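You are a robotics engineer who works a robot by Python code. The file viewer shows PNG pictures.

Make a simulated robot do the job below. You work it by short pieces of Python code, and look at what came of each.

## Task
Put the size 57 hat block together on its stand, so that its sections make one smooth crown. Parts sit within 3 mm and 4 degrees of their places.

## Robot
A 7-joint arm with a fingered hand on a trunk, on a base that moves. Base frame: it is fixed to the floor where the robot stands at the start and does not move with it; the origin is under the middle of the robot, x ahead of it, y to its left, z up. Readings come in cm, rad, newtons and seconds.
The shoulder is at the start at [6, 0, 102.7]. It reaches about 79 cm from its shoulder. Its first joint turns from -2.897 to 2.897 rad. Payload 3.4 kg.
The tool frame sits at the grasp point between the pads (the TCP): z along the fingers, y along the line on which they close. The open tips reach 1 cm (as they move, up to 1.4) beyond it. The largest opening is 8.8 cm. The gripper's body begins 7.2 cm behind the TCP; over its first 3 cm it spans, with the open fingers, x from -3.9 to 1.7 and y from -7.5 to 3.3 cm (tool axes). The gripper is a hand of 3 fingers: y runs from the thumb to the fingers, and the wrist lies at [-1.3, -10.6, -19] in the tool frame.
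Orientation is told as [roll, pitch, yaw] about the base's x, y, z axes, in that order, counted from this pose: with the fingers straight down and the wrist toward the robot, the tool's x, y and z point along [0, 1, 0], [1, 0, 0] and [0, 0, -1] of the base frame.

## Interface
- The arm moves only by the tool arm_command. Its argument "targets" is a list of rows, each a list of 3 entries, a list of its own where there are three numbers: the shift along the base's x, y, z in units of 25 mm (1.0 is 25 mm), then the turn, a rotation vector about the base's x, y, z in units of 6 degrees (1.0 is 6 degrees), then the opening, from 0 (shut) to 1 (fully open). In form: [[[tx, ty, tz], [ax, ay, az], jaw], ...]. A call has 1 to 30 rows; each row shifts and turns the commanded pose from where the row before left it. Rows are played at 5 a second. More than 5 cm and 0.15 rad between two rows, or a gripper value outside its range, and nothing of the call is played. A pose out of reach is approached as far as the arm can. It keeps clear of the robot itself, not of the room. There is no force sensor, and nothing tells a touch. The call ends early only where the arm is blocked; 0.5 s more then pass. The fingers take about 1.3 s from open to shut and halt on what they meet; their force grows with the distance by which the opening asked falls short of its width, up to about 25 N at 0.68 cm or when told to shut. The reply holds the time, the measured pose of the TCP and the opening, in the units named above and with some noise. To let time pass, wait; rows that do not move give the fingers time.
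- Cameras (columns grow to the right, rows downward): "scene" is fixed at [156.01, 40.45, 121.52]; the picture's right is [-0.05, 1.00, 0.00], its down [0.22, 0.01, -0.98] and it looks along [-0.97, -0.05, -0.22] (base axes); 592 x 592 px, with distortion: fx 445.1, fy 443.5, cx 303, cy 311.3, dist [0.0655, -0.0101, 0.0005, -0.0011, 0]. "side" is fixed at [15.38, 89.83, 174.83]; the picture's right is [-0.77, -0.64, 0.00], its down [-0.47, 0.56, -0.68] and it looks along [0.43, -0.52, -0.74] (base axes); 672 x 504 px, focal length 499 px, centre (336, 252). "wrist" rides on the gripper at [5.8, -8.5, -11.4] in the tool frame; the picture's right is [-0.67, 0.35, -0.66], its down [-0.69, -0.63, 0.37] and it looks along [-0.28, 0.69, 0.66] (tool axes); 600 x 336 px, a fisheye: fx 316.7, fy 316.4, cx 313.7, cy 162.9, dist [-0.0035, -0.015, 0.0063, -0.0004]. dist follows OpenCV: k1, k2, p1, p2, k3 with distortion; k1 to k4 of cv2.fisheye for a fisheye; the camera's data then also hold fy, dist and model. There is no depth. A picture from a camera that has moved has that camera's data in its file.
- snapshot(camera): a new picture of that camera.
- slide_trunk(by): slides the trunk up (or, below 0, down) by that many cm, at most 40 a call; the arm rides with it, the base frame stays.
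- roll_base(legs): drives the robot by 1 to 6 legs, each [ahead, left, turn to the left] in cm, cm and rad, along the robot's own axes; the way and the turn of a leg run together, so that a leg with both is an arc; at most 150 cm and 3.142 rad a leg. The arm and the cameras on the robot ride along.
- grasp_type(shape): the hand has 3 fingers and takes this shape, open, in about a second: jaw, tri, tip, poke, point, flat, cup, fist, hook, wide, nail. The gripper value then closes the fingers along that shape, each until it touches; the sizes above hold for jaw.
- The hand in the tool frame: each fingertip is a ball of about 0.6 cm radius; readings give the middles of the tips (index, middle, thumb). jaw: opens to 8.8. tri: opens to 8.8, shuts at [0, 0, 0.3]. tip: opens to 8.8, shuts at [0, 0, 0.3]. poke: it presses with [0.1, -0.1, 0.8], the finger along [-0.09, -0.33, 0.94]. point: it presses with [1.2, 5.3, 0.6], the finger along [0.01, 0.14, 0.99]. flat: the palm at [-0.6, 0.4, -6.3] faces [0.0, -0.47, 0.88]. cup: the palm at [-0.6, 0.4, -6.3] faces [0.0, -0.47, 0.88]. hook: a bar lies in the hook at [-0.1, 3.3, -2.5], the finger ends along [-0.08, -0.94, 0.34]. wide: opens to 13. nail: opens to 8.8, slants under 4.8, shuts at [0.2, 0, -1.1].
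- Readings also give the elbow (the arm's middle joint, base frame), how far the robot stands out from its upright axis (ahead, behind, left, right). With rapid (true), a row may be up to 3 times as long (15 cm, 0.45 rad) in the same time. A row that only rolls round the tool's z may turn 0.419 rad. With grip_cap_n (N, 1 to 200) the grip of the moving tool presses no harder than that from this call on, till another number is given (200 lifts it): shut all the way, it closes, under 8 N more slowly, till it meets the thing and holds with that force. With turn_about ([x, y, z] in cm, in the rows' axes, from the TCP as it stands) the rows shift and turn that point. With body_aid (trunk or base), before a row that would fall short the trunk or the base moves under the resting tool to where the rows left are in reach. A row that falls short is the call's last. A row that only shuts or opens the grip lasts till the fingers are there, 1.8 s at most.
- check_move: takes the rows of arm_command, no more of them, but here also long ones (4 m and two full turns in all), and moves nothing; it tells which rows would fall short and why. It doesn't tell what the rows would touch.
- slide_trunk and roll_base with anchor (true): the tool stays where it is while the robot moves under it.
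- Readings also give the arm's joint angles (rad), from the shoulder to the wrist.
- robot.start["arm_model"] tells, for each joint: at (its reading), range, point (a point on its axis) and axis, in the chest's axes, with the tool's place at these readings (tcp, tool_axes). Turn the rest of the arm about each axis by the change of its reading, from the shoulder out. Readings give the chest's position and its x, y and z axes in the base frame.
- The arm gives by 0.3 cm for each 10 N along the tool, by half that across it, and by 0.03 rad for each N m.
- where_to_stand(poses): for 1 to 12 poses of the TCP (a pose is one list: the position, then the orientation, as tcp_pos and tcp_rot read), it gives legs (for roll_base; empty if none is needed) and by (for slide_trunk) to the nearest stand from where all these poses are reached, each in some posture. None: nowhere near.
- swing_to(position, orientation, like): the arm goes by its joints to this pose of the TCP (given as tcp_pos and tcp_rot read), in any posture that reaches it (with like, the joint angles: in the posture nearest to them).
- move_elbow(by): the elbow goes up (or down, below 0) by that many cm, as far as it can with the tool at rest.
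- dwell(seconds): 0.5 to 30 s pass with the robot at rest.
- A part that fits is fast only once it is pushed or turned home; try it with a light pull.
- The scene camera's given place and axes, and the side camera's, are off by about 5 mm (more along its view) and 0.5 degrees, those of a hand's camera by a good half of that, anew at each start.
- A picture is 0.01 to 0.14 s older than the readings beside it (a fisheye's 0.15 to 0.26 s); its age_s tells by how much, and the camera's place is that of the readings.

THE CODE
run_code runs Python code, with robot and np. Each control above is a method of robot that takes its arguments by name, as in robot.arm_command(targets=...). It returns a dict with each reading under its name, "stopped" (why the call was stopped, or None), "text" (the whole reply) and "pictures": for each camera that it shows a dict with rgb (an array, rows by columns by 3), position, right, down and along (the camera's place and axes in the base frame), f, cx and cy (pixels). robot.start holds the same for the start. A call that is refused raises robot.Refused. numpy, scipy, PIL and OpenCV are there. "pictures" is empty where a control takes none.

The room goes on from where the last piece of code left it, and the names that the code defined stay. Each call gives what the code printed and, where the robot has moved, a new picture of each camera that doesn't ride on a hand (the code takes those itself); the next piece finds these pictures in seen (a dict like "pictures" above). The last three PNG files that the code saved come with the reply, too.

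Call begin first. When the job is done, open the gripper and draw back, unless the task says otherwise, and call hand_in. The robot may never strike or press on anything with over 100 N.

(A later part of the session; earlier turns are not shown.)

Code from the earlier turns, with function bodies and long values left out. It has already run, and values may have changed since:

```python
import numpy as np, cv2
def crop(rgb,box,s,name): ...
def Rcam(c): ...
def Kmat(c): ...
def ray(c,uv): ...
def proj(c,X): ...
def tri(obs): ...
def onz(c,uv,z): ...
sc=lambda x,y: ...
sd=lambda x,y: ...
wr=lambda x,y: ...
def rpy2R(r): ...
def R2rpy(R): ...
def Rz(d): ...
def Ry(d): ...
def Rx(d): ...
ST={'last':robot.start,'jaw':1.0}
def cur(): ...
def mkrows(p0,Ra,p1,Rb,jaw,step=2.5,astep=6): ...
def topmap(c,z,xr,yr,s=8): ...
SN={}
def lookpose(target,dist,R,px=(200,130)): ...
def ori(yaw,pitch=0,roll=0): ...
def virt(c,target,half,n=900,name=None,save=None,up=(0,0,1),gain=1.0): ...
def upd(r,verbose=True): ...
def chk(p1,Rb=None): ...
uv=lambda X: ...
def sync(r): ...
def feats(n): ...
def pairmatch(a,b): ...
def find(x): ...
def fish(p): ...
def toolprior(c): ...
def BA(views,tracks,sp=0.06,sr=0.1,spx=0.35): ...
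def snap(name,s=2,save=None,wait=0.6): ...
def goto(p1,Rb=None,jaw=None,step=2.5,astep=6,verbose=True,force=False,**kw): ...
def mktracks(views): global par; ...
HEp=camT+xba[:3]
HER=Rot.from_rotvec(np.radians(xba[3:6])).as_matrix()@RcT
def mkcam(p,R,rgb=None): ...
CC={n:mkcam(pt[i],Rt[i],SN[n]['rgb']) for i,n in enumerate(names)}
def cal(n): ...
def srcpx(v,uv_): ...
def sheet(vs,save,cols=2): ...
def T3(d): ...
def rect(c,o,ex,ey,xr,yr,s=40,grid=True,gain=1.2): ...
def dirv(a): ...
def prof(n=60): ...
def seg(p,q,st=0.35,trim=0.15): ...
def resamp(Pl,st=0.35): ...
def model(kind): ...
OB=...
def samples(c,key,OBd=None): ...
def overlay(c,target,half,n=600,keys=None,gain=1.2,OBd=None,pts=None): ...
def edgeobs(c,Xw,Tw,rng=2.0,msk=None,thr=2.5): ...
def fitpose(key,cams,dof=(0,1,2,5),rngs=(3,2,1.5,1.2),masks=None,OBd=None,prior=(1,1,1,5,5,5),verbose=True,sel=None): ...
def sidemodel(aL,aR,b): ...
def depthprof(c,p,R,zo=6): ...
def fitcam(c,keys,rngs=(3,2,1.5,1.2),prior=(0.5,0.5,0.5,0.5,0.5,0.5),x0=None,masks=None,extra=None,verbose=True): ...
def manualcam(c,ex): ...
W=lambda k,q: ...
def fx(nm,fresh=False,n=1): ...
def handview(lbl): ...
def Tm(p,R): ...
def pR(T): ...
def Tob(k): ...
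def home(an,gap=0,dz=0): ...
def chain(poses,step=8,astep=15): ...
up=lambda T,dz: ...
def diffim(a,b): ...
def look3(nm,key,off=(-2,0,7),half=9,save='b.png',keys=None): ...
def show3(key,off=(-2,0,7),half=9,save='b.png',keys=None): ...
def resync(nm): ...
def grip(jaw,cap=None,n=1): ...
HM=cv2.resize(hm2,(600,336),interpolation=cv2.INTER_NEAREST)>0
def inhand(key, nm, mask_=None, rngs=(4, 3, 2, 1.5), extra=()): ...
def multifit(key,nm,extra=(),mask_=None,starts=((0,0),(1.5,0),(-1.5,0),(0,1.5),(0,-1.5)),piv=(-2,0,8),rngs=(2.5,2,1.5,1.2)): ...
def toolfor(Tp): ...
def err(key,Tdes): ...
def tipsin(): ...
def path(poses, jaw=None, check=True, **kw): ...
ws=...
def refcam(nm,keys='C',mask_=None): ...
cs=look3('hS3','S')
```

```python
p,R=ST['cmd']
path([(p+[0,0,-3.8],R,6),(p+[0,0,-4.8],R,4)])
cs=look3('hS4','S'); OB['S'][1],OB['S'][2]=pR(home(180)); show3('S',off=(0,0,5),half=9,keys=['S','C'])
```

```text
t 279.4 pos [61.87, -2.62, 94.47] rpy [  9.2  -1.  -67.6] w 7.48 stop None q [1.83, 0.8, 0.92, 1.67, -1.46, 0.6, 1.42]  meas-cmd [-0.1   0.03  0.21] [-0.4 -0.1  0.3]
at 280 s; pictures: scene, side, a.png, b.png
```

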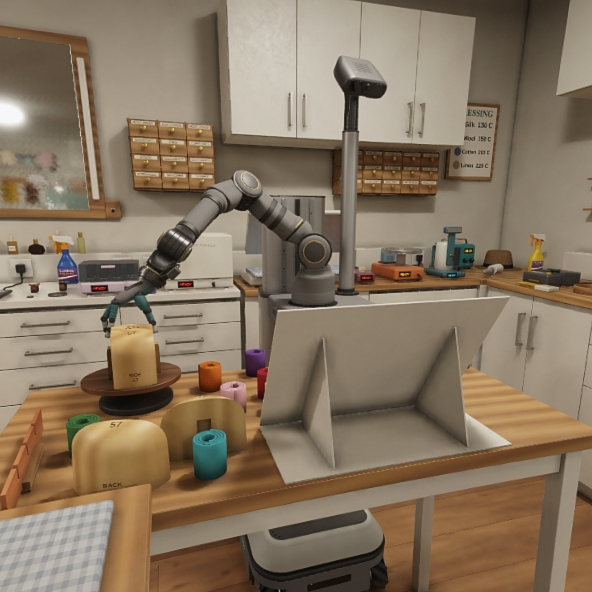

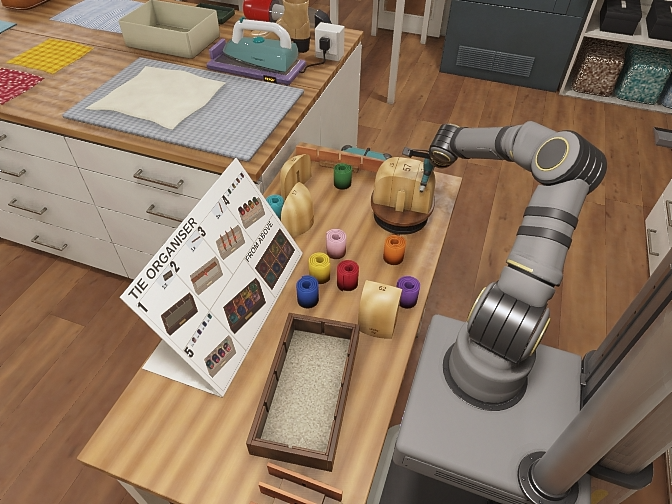

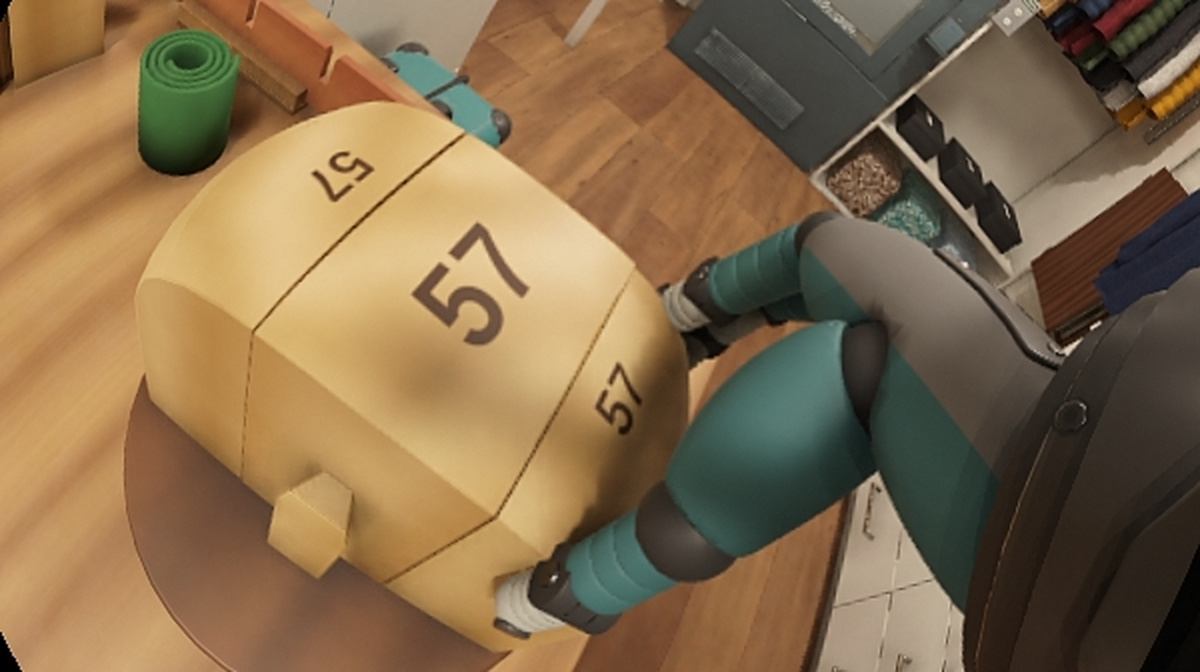

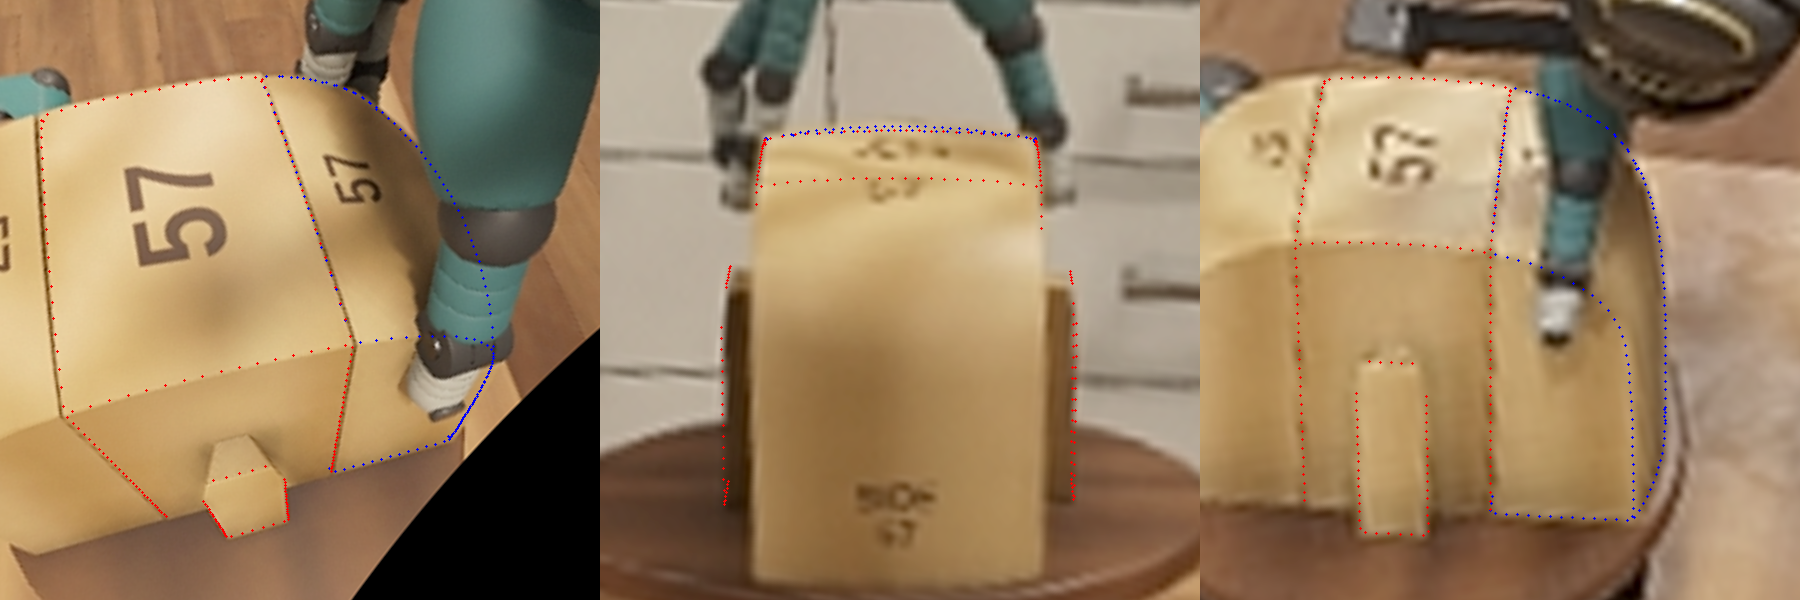

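```python
grip(0.85,None,2)
p,R=ST['cmd']; goto(p+[0,0,4],step=1); goto(p+[0,0,12])
goto([62,25,108],ori(-20))
sync(robot.roll_base(legs=[[0,-39,0]]))
ST['last']=robot.grasp_type(shape='jaw'); ST['jaw']=1
goto([80,5,106],ori(20,10))
for nm,yaw,pitch,T,dist in(('n1',20,20,[89,16,85],32),('n2',45,0,[92,12,85],31),('n3',-10,10,[89,16,85],31)):
    R=ori(yaw,pitch); q=lookpose(T,dist,R,px=(210,150))
    try: goto(q,R); snap(nm)
    except RuntimeError as e: print(nm,q,str(e)[:300])
cn=[cal(n) for n in('n1','n2','n3') if n in SN]
fitpose('B',cn); fitpose('F',cn)
sheet([overlay(c,[90,15,85],13,600,['B','F']) for c in cn],'a.png',3)
```

```text
t 281.7 pos [61.88, -2.67, 94.38] rpy [  9.2  -1.  -67.6] w 11.17 stop None q [1.83, 0.81, 0.92, 1.67, -1.46, 0.6, 1.43]  meas-cmd [-0.09 -0.02  0.12] [-0.4 -0.1  0.3]
   tips [[0.54, 6.09, -0.42], [-0.89, 6.12, -0.32], [-0.11, -6.16, -0.44]]
t 283.1 pos [61.83, -2.63, 98.36] rpy [  9.2  -1.1 -67.6] w 11.17 stop None q [1.88, 0.74, 0.99, 1.65, -1.32, 0.65, 1.3]  meas-cmd [-0.14  0.02  0.1 ] [-0.5 -0.1  0.3]
    elbow [27.02, 18.07, 127.63]
t 284.4 pos [61.98, -2.52, 106.41] rpy [  9.2  -1.  -67.6] w 11.17 stop None q [1.95, 0.67, 1.14, 1.53, -1.12, 0.81, 1.08]  meas-cmd [0.01 0.13 0.15] [-0.4 -0.1  0.3]
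    elbow [26.19, 19.61, 129.5]
t 287.4 pos [61.87, 25.15, 107.99] rpy [ -0.2  -0.5 -19.5] w 11.17 stop None q [2.38, 0.55, 1.97, 2.12, -0.97, 0.75, 0.74]  meas-cmd [-0.13  0.15 -0.01] [-0.3 -0.4  0.5]
    elbow [20.85, 24.44, 132.43]
t 290.1 pos [75.21, -12.51, 107.95] rpy [ -0.1  -0.5 -19.8] w 11.17 stop None q [2.38, 0.55, 1.96, 2.12, -0.97, 0.75, 0.74]  meas-cmd [0. 0. 0.] [0. 0. 0.]
    elbow [34.07, -12.65, 132.54] [31.1, -2.09, 0.345] [-57.1, 1.9]
t 294.1 pos [80.07, 5.17, 106.12] rpy [ 0.1 10.1 19.9] w 8.09 stop None q [1.49, 0.67, 1.56, 1.82, -0.81, 0.92, 0.28]  meas-cmd [0.07 0.17 0.12] [ 0.1  0.2 -0.1]
    elbow [46.56, -13.47, 130.24]
t 295.6 pos [86.87, 9.92, 102.66] rpy [ 0.  20.3 19.8] w 8.09 stop None q [0.85, 0.91, 1.2, 1.28, -0.9, 1.19, 0.27]  meas-cmd [0.02 0.   0.17] [-0.1  0.3 -0.2]
    elbow [57.18, -7.78, 125.15]
t 299.0 pos [89.03, 1.96, 99.23] rpy [-0.1 -0.2 44.7] w 8.09 stop None q [1.3, 1.14, 1.42, 1.49, -0.89, 0.85, -0.4]  meas-cmd [0.05 0.05 0.02] [ 0.  -0.2 -0.3]
    elbow [53.2, -18.18, 120.1]
t 302.6 pos [81.59, 12.29, 100.67] rpy [  0.1  10.1 -10.1] w 8.09 stop None q [0.89, 0.51, 1.06, 1.8, -0.96, 0.86, 1.12]  meas-cmd [0.02 0.06 0.06] [ 0.1  0.1 -0.1]
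    elbow [50.68, -5.07, 131.69]
B [95.17  9.82 80.15] rpy [   0.      0.   -170.14] n [169, 223, 185] med px 0.28 sd [0.01 0.01 0.01 0.08]
F [87.51 20.4  80.2 ] rpy [ 0.    0.   20.22] n [144, 132, 142] med px 0.29 sd [0.   0.01 0.01 0.07]
at 303 s; pictures: scene, side, a.png
```

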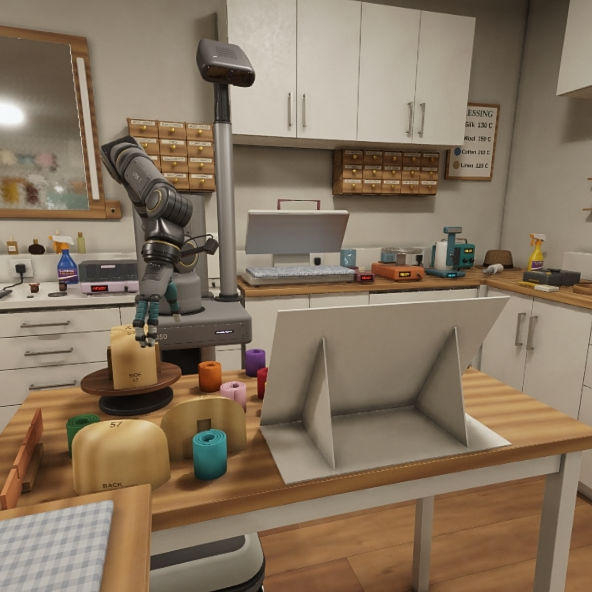

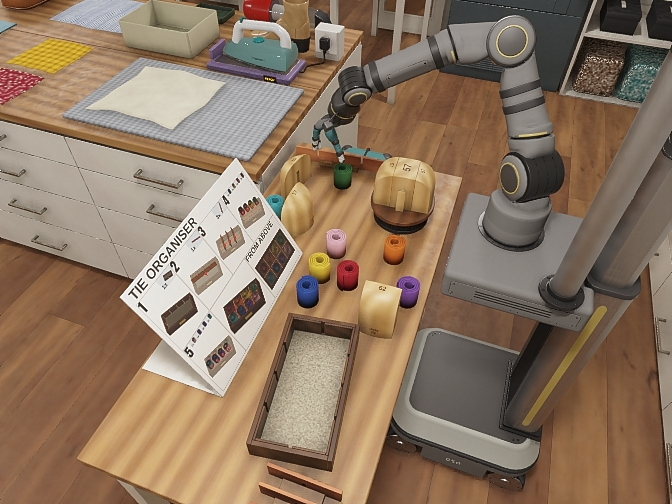

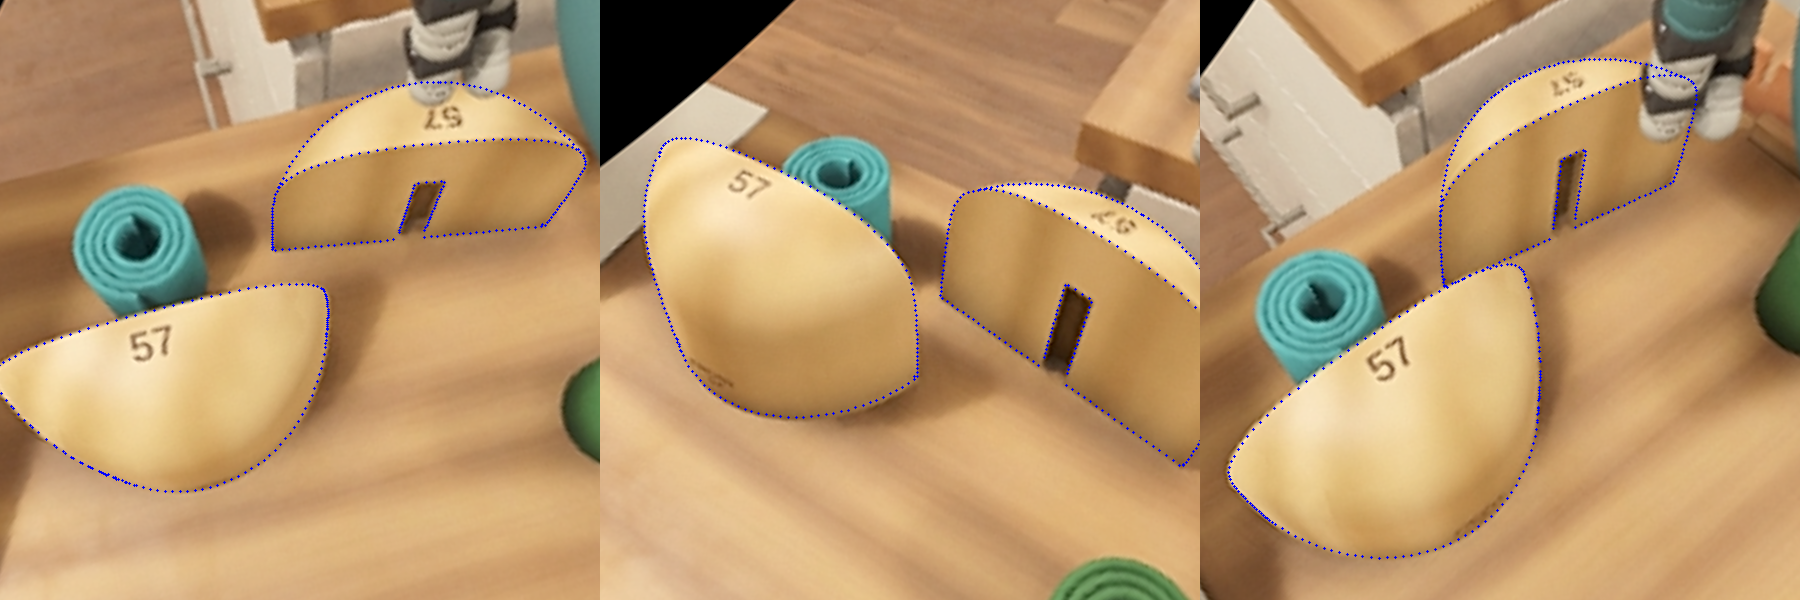

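```python
cd=fx('side'); cs_=fx('scene')
print('bench corner',tri([(cs_,(151,485)),(cd,(256,165))]), T3({'Bm10':(122,92),'Bm11':(243,65),'Bm9':(35,135)}))
Gb=Tm([-2.22,0.0,7.45],Ry(-5)@ori(180))
Tg=Tob('B')@Gb; print(Tg.round(2))
wsB=[Tm([94.5,9.7,86],Rz(190)),Tm([92,9,92.5],Rz(190)),Tm([82,13,94.5],Rz(215)),Tm([68,15,94.5],Rz(270)),home(90,3.5,7.8),home(90,0,7.3),home(90,0,3.5)]
print(chain([pR(up(Tg,8)),pR(Tg)]+[pR(w_@Gb) for w_ in wsB],step=8,astep=15))
```

```text
bench corner (array([104.94,  17.47,  86.97]), [[-7.6, -5.6], [-2.4, 3.6]]) (array([104.06,  17.74,  85.71]), [[-0.0, -0.1], [-0.4, 0.0], [0.4, 0.0]])
[[-1.700e-01  9.800e-01 -9.000e-02  9.736e+01]
 [ 9.900e-01  1.700e-01 -1.000e-02  1.020e+01]
 [-0.000e+00 -9.000e-02 -1.000e+00  8.760e+01]
 [ 0.000e+00  0.000e+00  0.000e+00  1.000e+00]]
([3, 4, 5, 6, 8, 12, 14, 15, 16], 'every row is in reach')
at 306 s; pictures: scene, side
```

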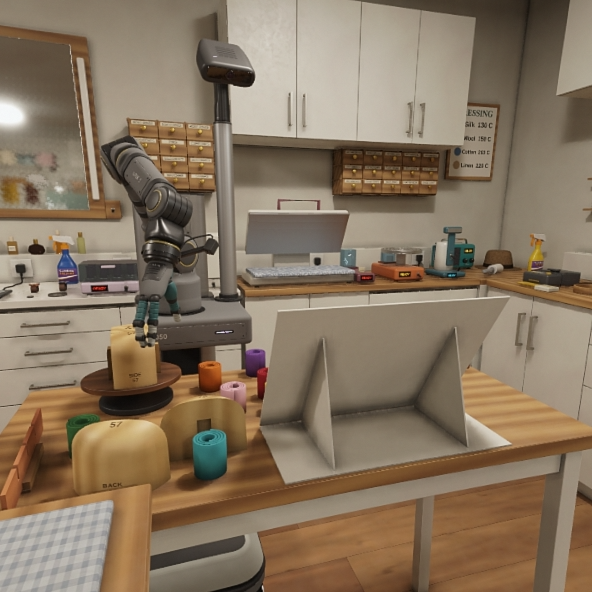

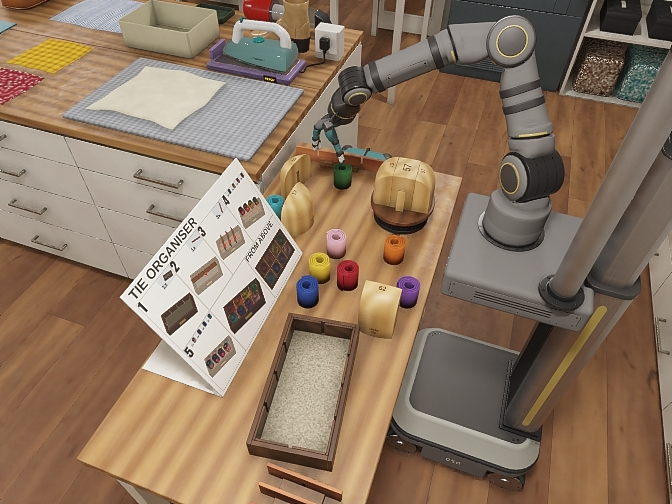

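```python
ST['last']=robot.grasp_type(shape='tri'); ST['jaw']=0.78
goto(*pR(up(Tg,9)),jaw=0.78)
goto(*pR(up(Tg,4.5)),step=1.5)
cs=look3('pB','B',keys=['B']); OBt={k:list(v) for k,v in OB.items()}; fitpose('B',cs,OBd=OBt); print(ST['last']['fingertips'])
```

```text
t 310.6 pos [97.48, 10.29, 96.6] rpy [0.3 4.9 9.9] w 6.84 stop None q [0.66, 1.09, 0.97, 1.04, -1.07, 0.85, 0.43]  meas-cmd [ 0.12  0.09 -0.  ] [ 0.3 -0.   0. ]
    elbow [60.41, -5.1, 120.18]
t 311.8 pos [97.31, 10.23, 92.01] rpy [0.3 4.9 9.9] w 6.84 stop None q [0.66, 1.14, 0.94, 1.09, -1.13, 0.77, 0.49]  meas-cmd [-0.05  0.03 -0.09] [ 0.3 -0.1  0. ]
    elbow [61.08, -5.21, 118.45]
B [95.16  9.83 80.15] rpy [   0.      0.   -170.05] n [147, 105, 207] med px 0.18 sd [0.01 0.01 0.01 0.08]
[[0.79, 3.93, 0.4], [-0.64, 4.12, 0.24], [-0.02, -4.11, 0.25]]
at 312 s; pictures: scene, side, a.png, b.png
```

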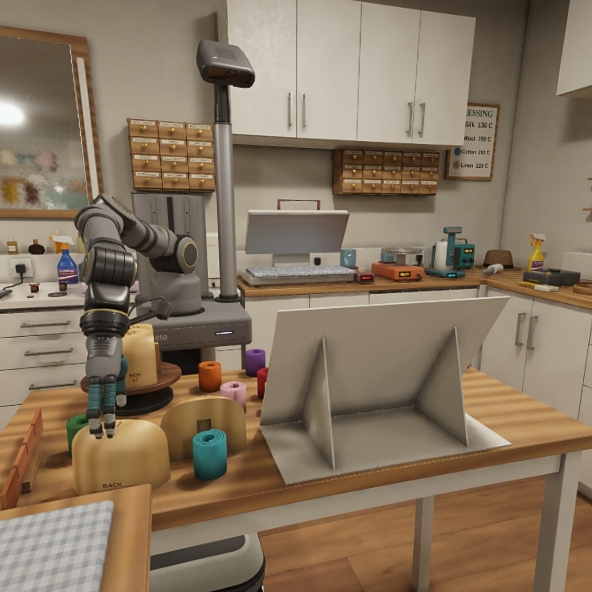

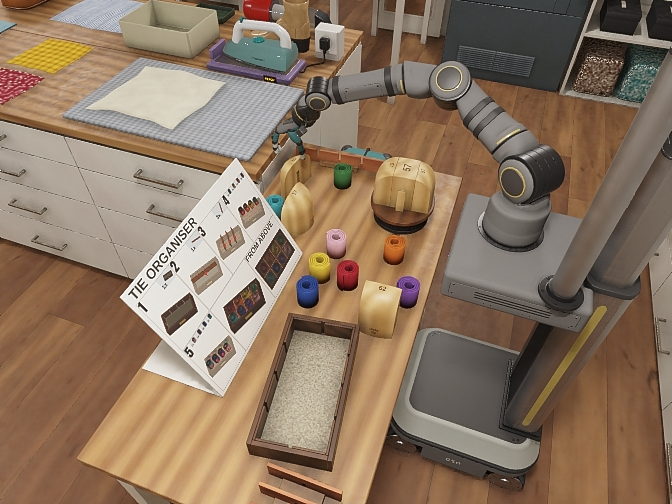

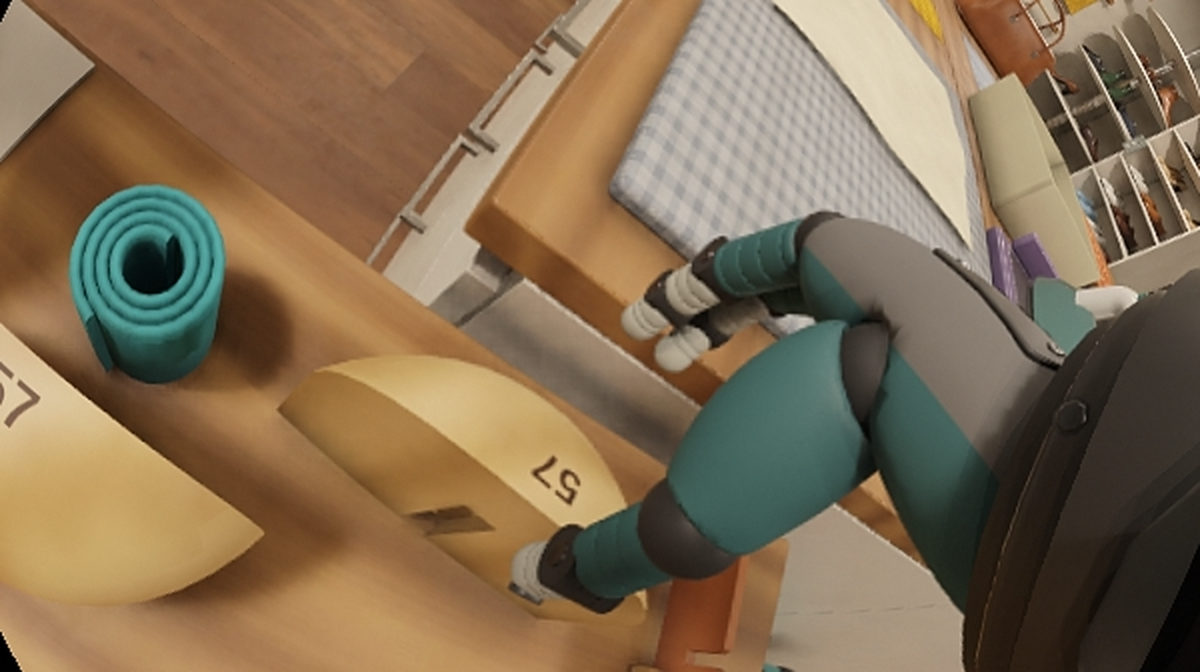

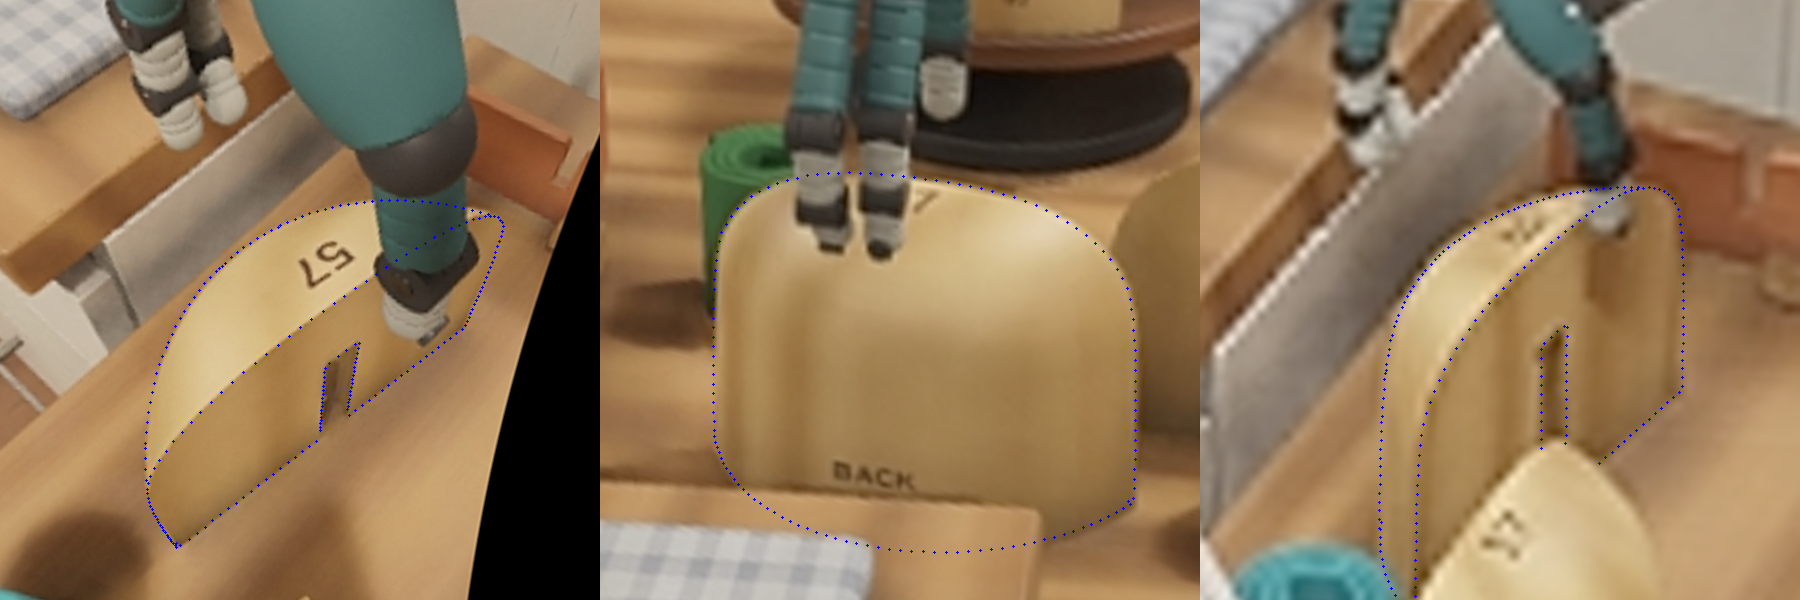

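```python
goto(*pR(Tg),step=1)
grip(0.6,None,2)
grip(0,15,2)
snap('gB',wait=0.8); print(ST['last']['fingertips'])
path([(ST['cmd'][0]+[0,0,1.2],ST['cmd'][1],3)])
snap('lB',wait=0.5); snap('lB2',wait=2.5); snap('lB3',2,'a.png',wait=2.5); ST['cams']=[cal('lB3'),fx('scene',True),fx('side',True)]
hm3=np.full((672,1200),255,np.uint8)
cv2.fillPoly(hm3,[np.array([(590,340),(650,270),(720,235),(820,195),(900,215),(1000,265),(1100,300),(1200,255),(1200,672),(945,672),(945,600),(860,500),(740,570),(620,600),(530,570),(515,500),(560,470),(640,450),(690,400),(620,400)])],0)
HM3=cv2.resize(hm3,(600,336),interpolation=cv2.INTER_NEAREST)>0
ST['Gh']=np.linalg.inv(Tm(*cal('gB')['tool']))@Tob('B')
for n in('gB','lB','lB2','lB3'):
    multifit('B',n,mask_=HM3,rngs=(4,3,2,1.5),starts=((0,0),(2,0),(-2,0)))
tipsin(); show3('B',keys=['B'])
```

```text
t 313.9 pos [97.4, 10.28, 87.69] rpy [0.2 4.8 9.7] w 6.84 stop None q [0.64, 1.21, 0.87, 1.08, -1.16, 0.68, 0.52]  meas-cmd [0.04 0.08 0.09] [ 0.2 -0.2 -0.1]
    elbow [61.82, -5.04, 116.57]
t 315.1 pos [97.4, 10.29, 87.67] rpy [0.2 4.8 9.7] w 5.25 stop None q [0.64, 1.21, 0.87, 1.08, -1.16, 0.68, 0.52]  meas-cmd [0.04 0.09 0.07] [ 0.2 -0.2 -0.1]
   tips [[0.7, 3.28, 0.31], [-0.7, 3.32, 0.35], [0.04, -3.27, 0.15]]
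t 316.8 pos [97.41, 10.29, 87.7] rpy [0.2 4.8 9.7] w 3.44 stop None q [0.64, 1.21, 0.87, 1.08, -1.16, 0.68, 0.52]  meas-cmd [0.05 0.09 0.1 ] [ 0.2 -0.2 -0.2]
   tips [[0.73, 2.29, 0.41], [-0.64, 2.27, 0.25], [-0.03, -2.76, 0.34]]
[[0.73, 2.29, 0.41], [-0.64, 2.27, 0.25], [-0.03, -2.76, 0.34]]
t 318.8 pos [97.42, 10.22, 88.93] rpy [0.2 4.9 9.7] w 3.44 stop None q [0.64, 1.18, 0.88, 1.08, -1.14, 0.7, 0.51]  meas-cmd [0.06 0.02 0.13] [ 0.2 -0.1 -0.1]
   costs [np.float64(0.86), np.float64(0.86), np.float64(0.86)]
B [95.14  9.83 80.24] [  -0.2   -0.4 -169.9] | change: bottom [ 0.03 -0.01  0.09] grip pt [-0.03  0.01  0.07] rot [-0.2 -0.4  0.2]
   costs [np.float64(0.81), np.float64(0.81), np.float64(0.81)]
B [95.07  9.78 81.44] [  -0.6   -1.4 -170.1] | change: bottom [ 0.08 -0.06  0.01] grip pt [-0.03 -0.   -0.02] rot [-0.4 -0.8 -0.3]
   costs [np.float64(0.81), np.float64(0.82), np.float64(0.82)]
B [95.07  9.77 81.44] [  -0.6   -1.4 -170.1] | change: bottom [ 0.  0. -0.] grip pt [-0. -0. -0.] rot [ 0. -0. -0.]
   costs [np.float64(0.83), np.float64(0.83), np.float64(0.83)]
B [95.06  9.78 81.44] [  -0.6   -1.4 -170.1] | change: bottom [ 0. -0.  0.] grip pt [0. 0. 0.] rot [-0. -0.  0.]
   tips in piece [[-4.53, -0.81, 6.96], [-4.57, 0.62, 6.99], [0.35, -0.17, 7.44]]
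at 324 s; pictures: scene, side, a.png, b.png
```

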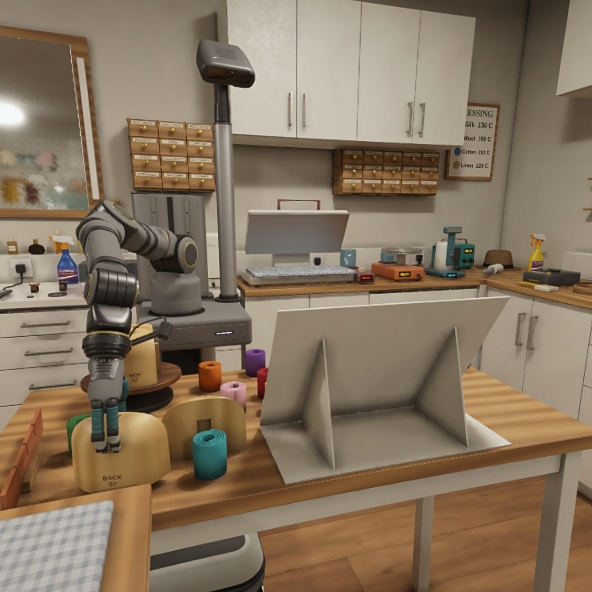

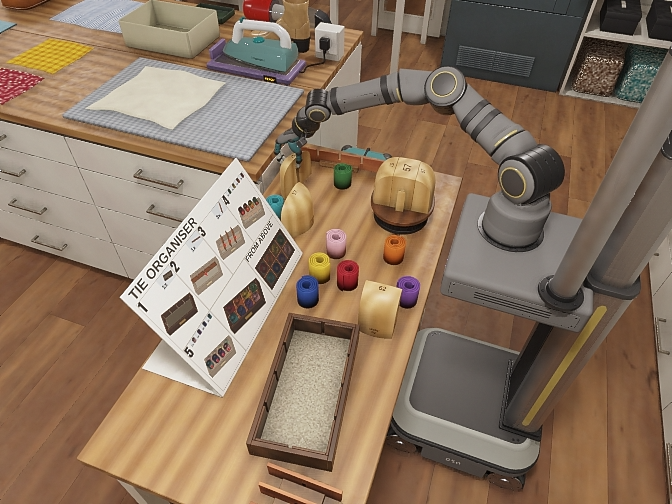

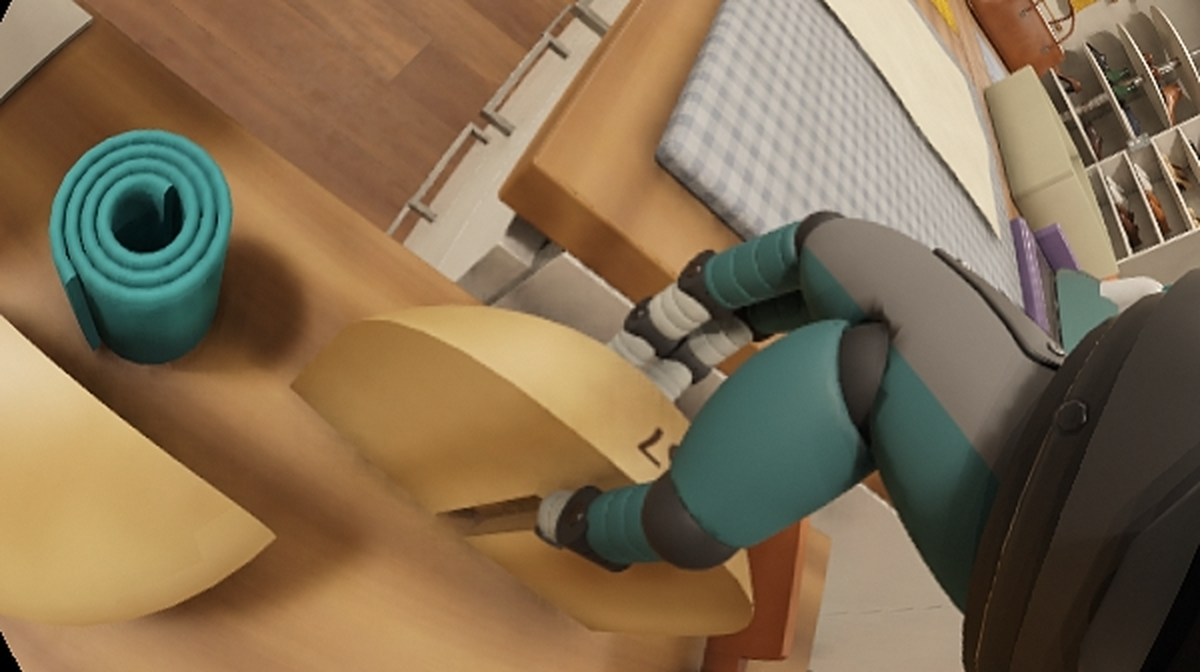

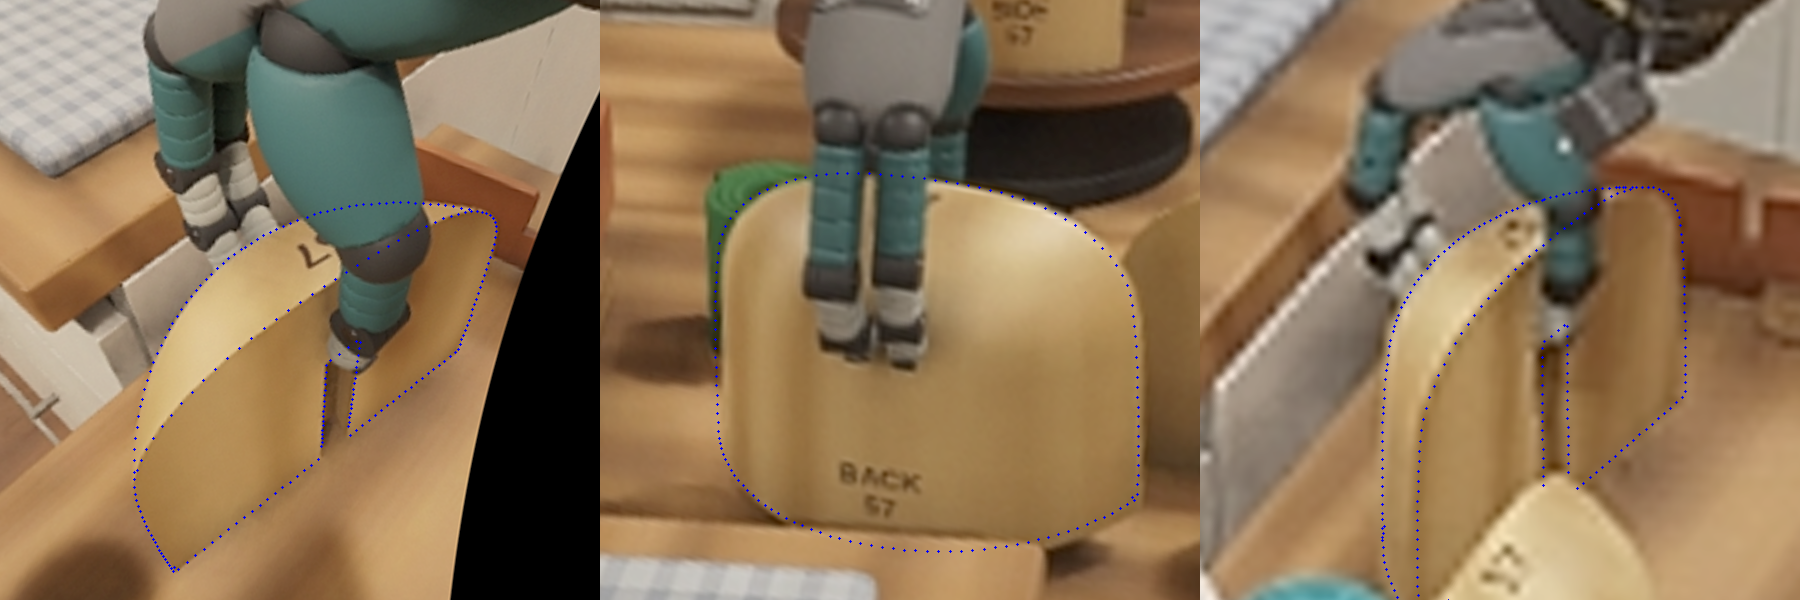

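```python
resync('lB3')
path([(*toolfor(wsB[0]),4),(*toolfor(wsB[1]),6),(*toolfor(wsB[2]),9)])
path([(*toolfor(wsB[3]),14),(*toolfor(wsB[4]),9)])
cs=look3('hB','B'); OB['B'][1],OB['B'][2]=pR(Tm(*cs[0]['tool'])@ST['Gh']); cs[0]=refcam('hB','CAS',HM3); multifit('B','hB',cs[1:],mask_=HM3,starts=((0,0),(1,0))); show3('B',off=(0,0,2),half=11,keys=['B','C','A','S']); err('B',home(90)); tipsin()
```

```text
t 328.6 pos [83.52, 14.24, 101.97] rpy [-0.8  3.8 34.8] w 3.41 stop None q [1.12, 0.8, 1.37, 1.74, -0.96, 0.74, 0.24]  meas-cmd [-0.28 -0.13 -0.05] [-0.5  0.1  0. ]
t 333.7 pos [61.99, 8.56, 101.54] rpy [ -1.    3.5 113.6] w 3.4 stop None q [1.63, 1.35, 1.88, 2.22, -0.72, 1.35, -1.03]  meas-cmd [-0.16 -0.17 -0.05] [ 0.2 -0.5 -0.1]
[-0.02  0.02  0.06  0.03 -0.    0.07] med px 0.115
   costs [np.float64(0.65), np.float64(0.67)]
B [63.04  6.46 93.84] [ -0.1  -1.5 -66.8] | change: bottom [ 0.12 -0.09 -0.19] grip pt [-0.1  -0.01 -0.24] rot [-0.5 -1.6 -0.5]
   rel to target: bottom [-3.32 -0.2   7.57] rot [-0.1 -1.5 -0.7]
   tips in piece [[-4.44, -0.82, 7.27], [-4.5, 0.61, 7.31], [0.43, -0.14, 7.61]]
at 334 s; pictures: scene, side, a.png, b.png
```

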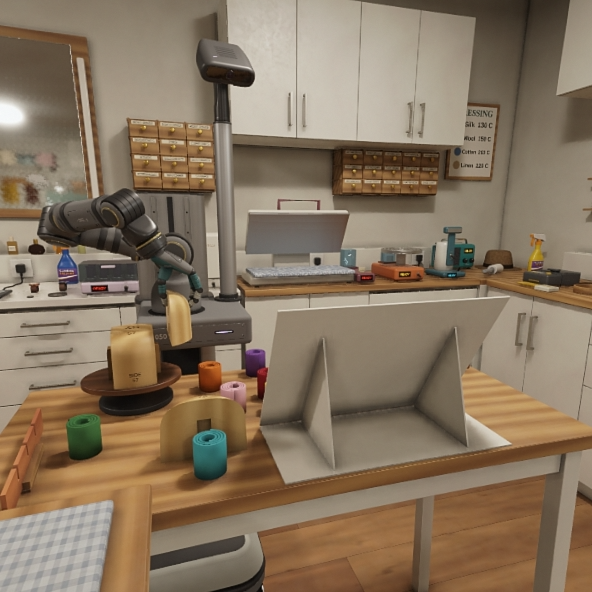

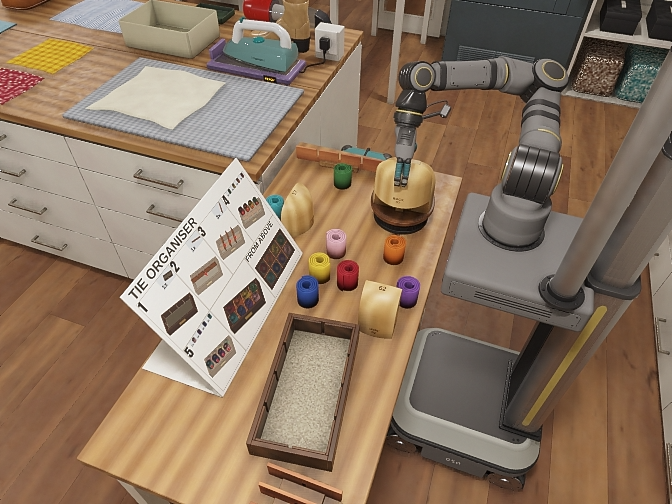

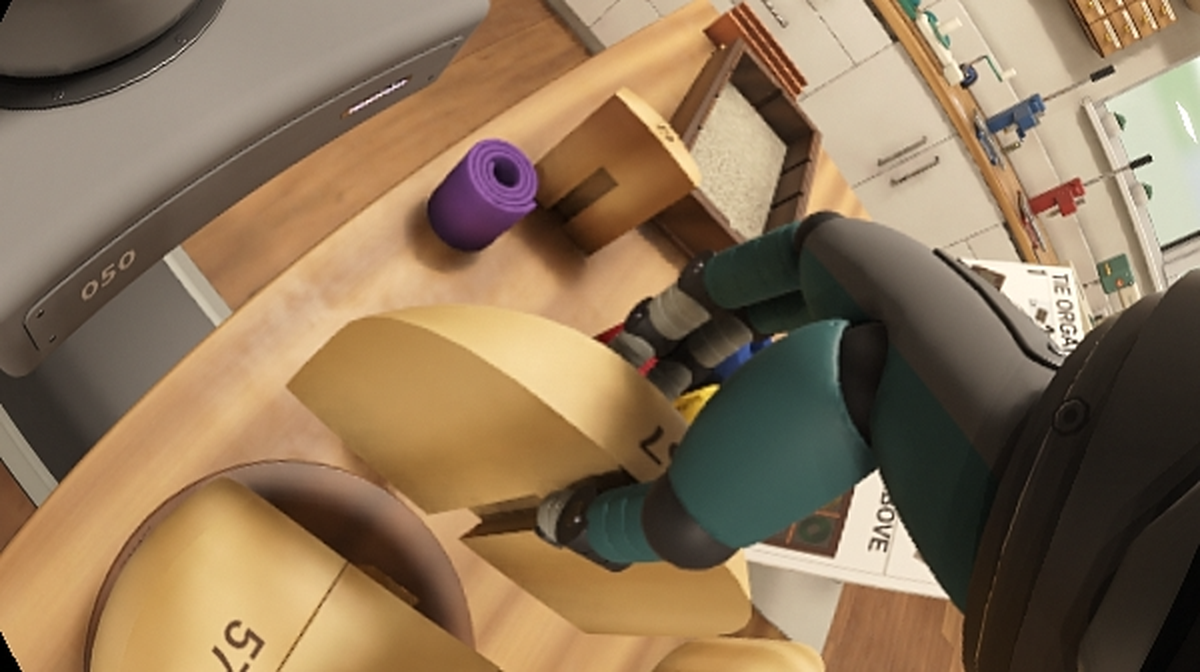

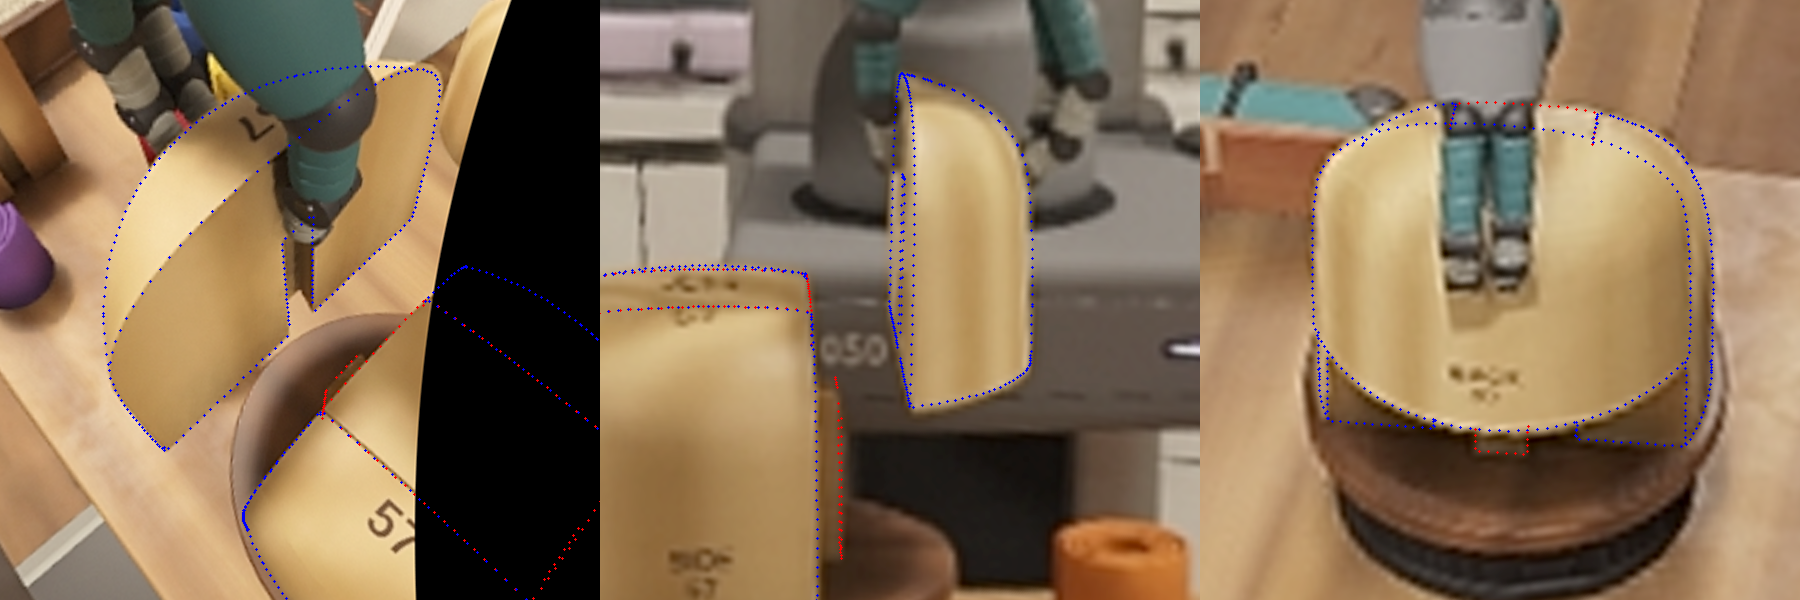

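```python
def measure(key,nm,an,keys,mask_,off=(0,0,3),half=10,starts=((0,0),(1,0))):
    cs=look3(nm,key); OB[key][1],OB[key][2]=pR(Tm(*cs[0]['tool'])@ST['Gh']); cs[0]=refcam(nm,keys,mask_); multifit(key,nm,cs[1:],mask_=mask_,starts=starts)
    show3(key,off=off,half=half,keys=[key]+list(keys)); d=err(key,home(an)); tipsin(); return d
resync('hB')
path([(*toolfor(home(90,0.45,7.3)),7)])
measure('B','hB2',90,'CAS',HM3);
```

```text
t 336.1 pos [63.29, 5.99, 101.26] rpy [ -0.7   2.1 114.5] w 3.4 stop None q [1.67, 1.38, 1.86, 2.16, -0.71, 1.42, -1.13]  meas-cmd [-0.14  0.13 -0.08] [-0.2  0.1  0.2]
[-0.01  0.29 -0.05 -0.99 -0.13 -0.17] med px 0.26
   costs [np.float64(0.8), np.float64(0.81)]
B [64.37  3.95 93.6 ] [ -0.3  -0.1 -66.1] | change: bottom [-0.05  0.01  0.24] grip pt [0.11 0.01 0.28] rot [ 0.   1.1 -0.1]
   rel to target: bottom [-0.49  0.01  7.33] rot [-0.3 -0.1 -0. ]
   tips in piece [[-4.53, -0.83, 6.94], [-4.59, 0.6, 6.98], [0.36, -0.23, 7.39]]
at 337 s; pictures: scene, side, a.png, b.png
```

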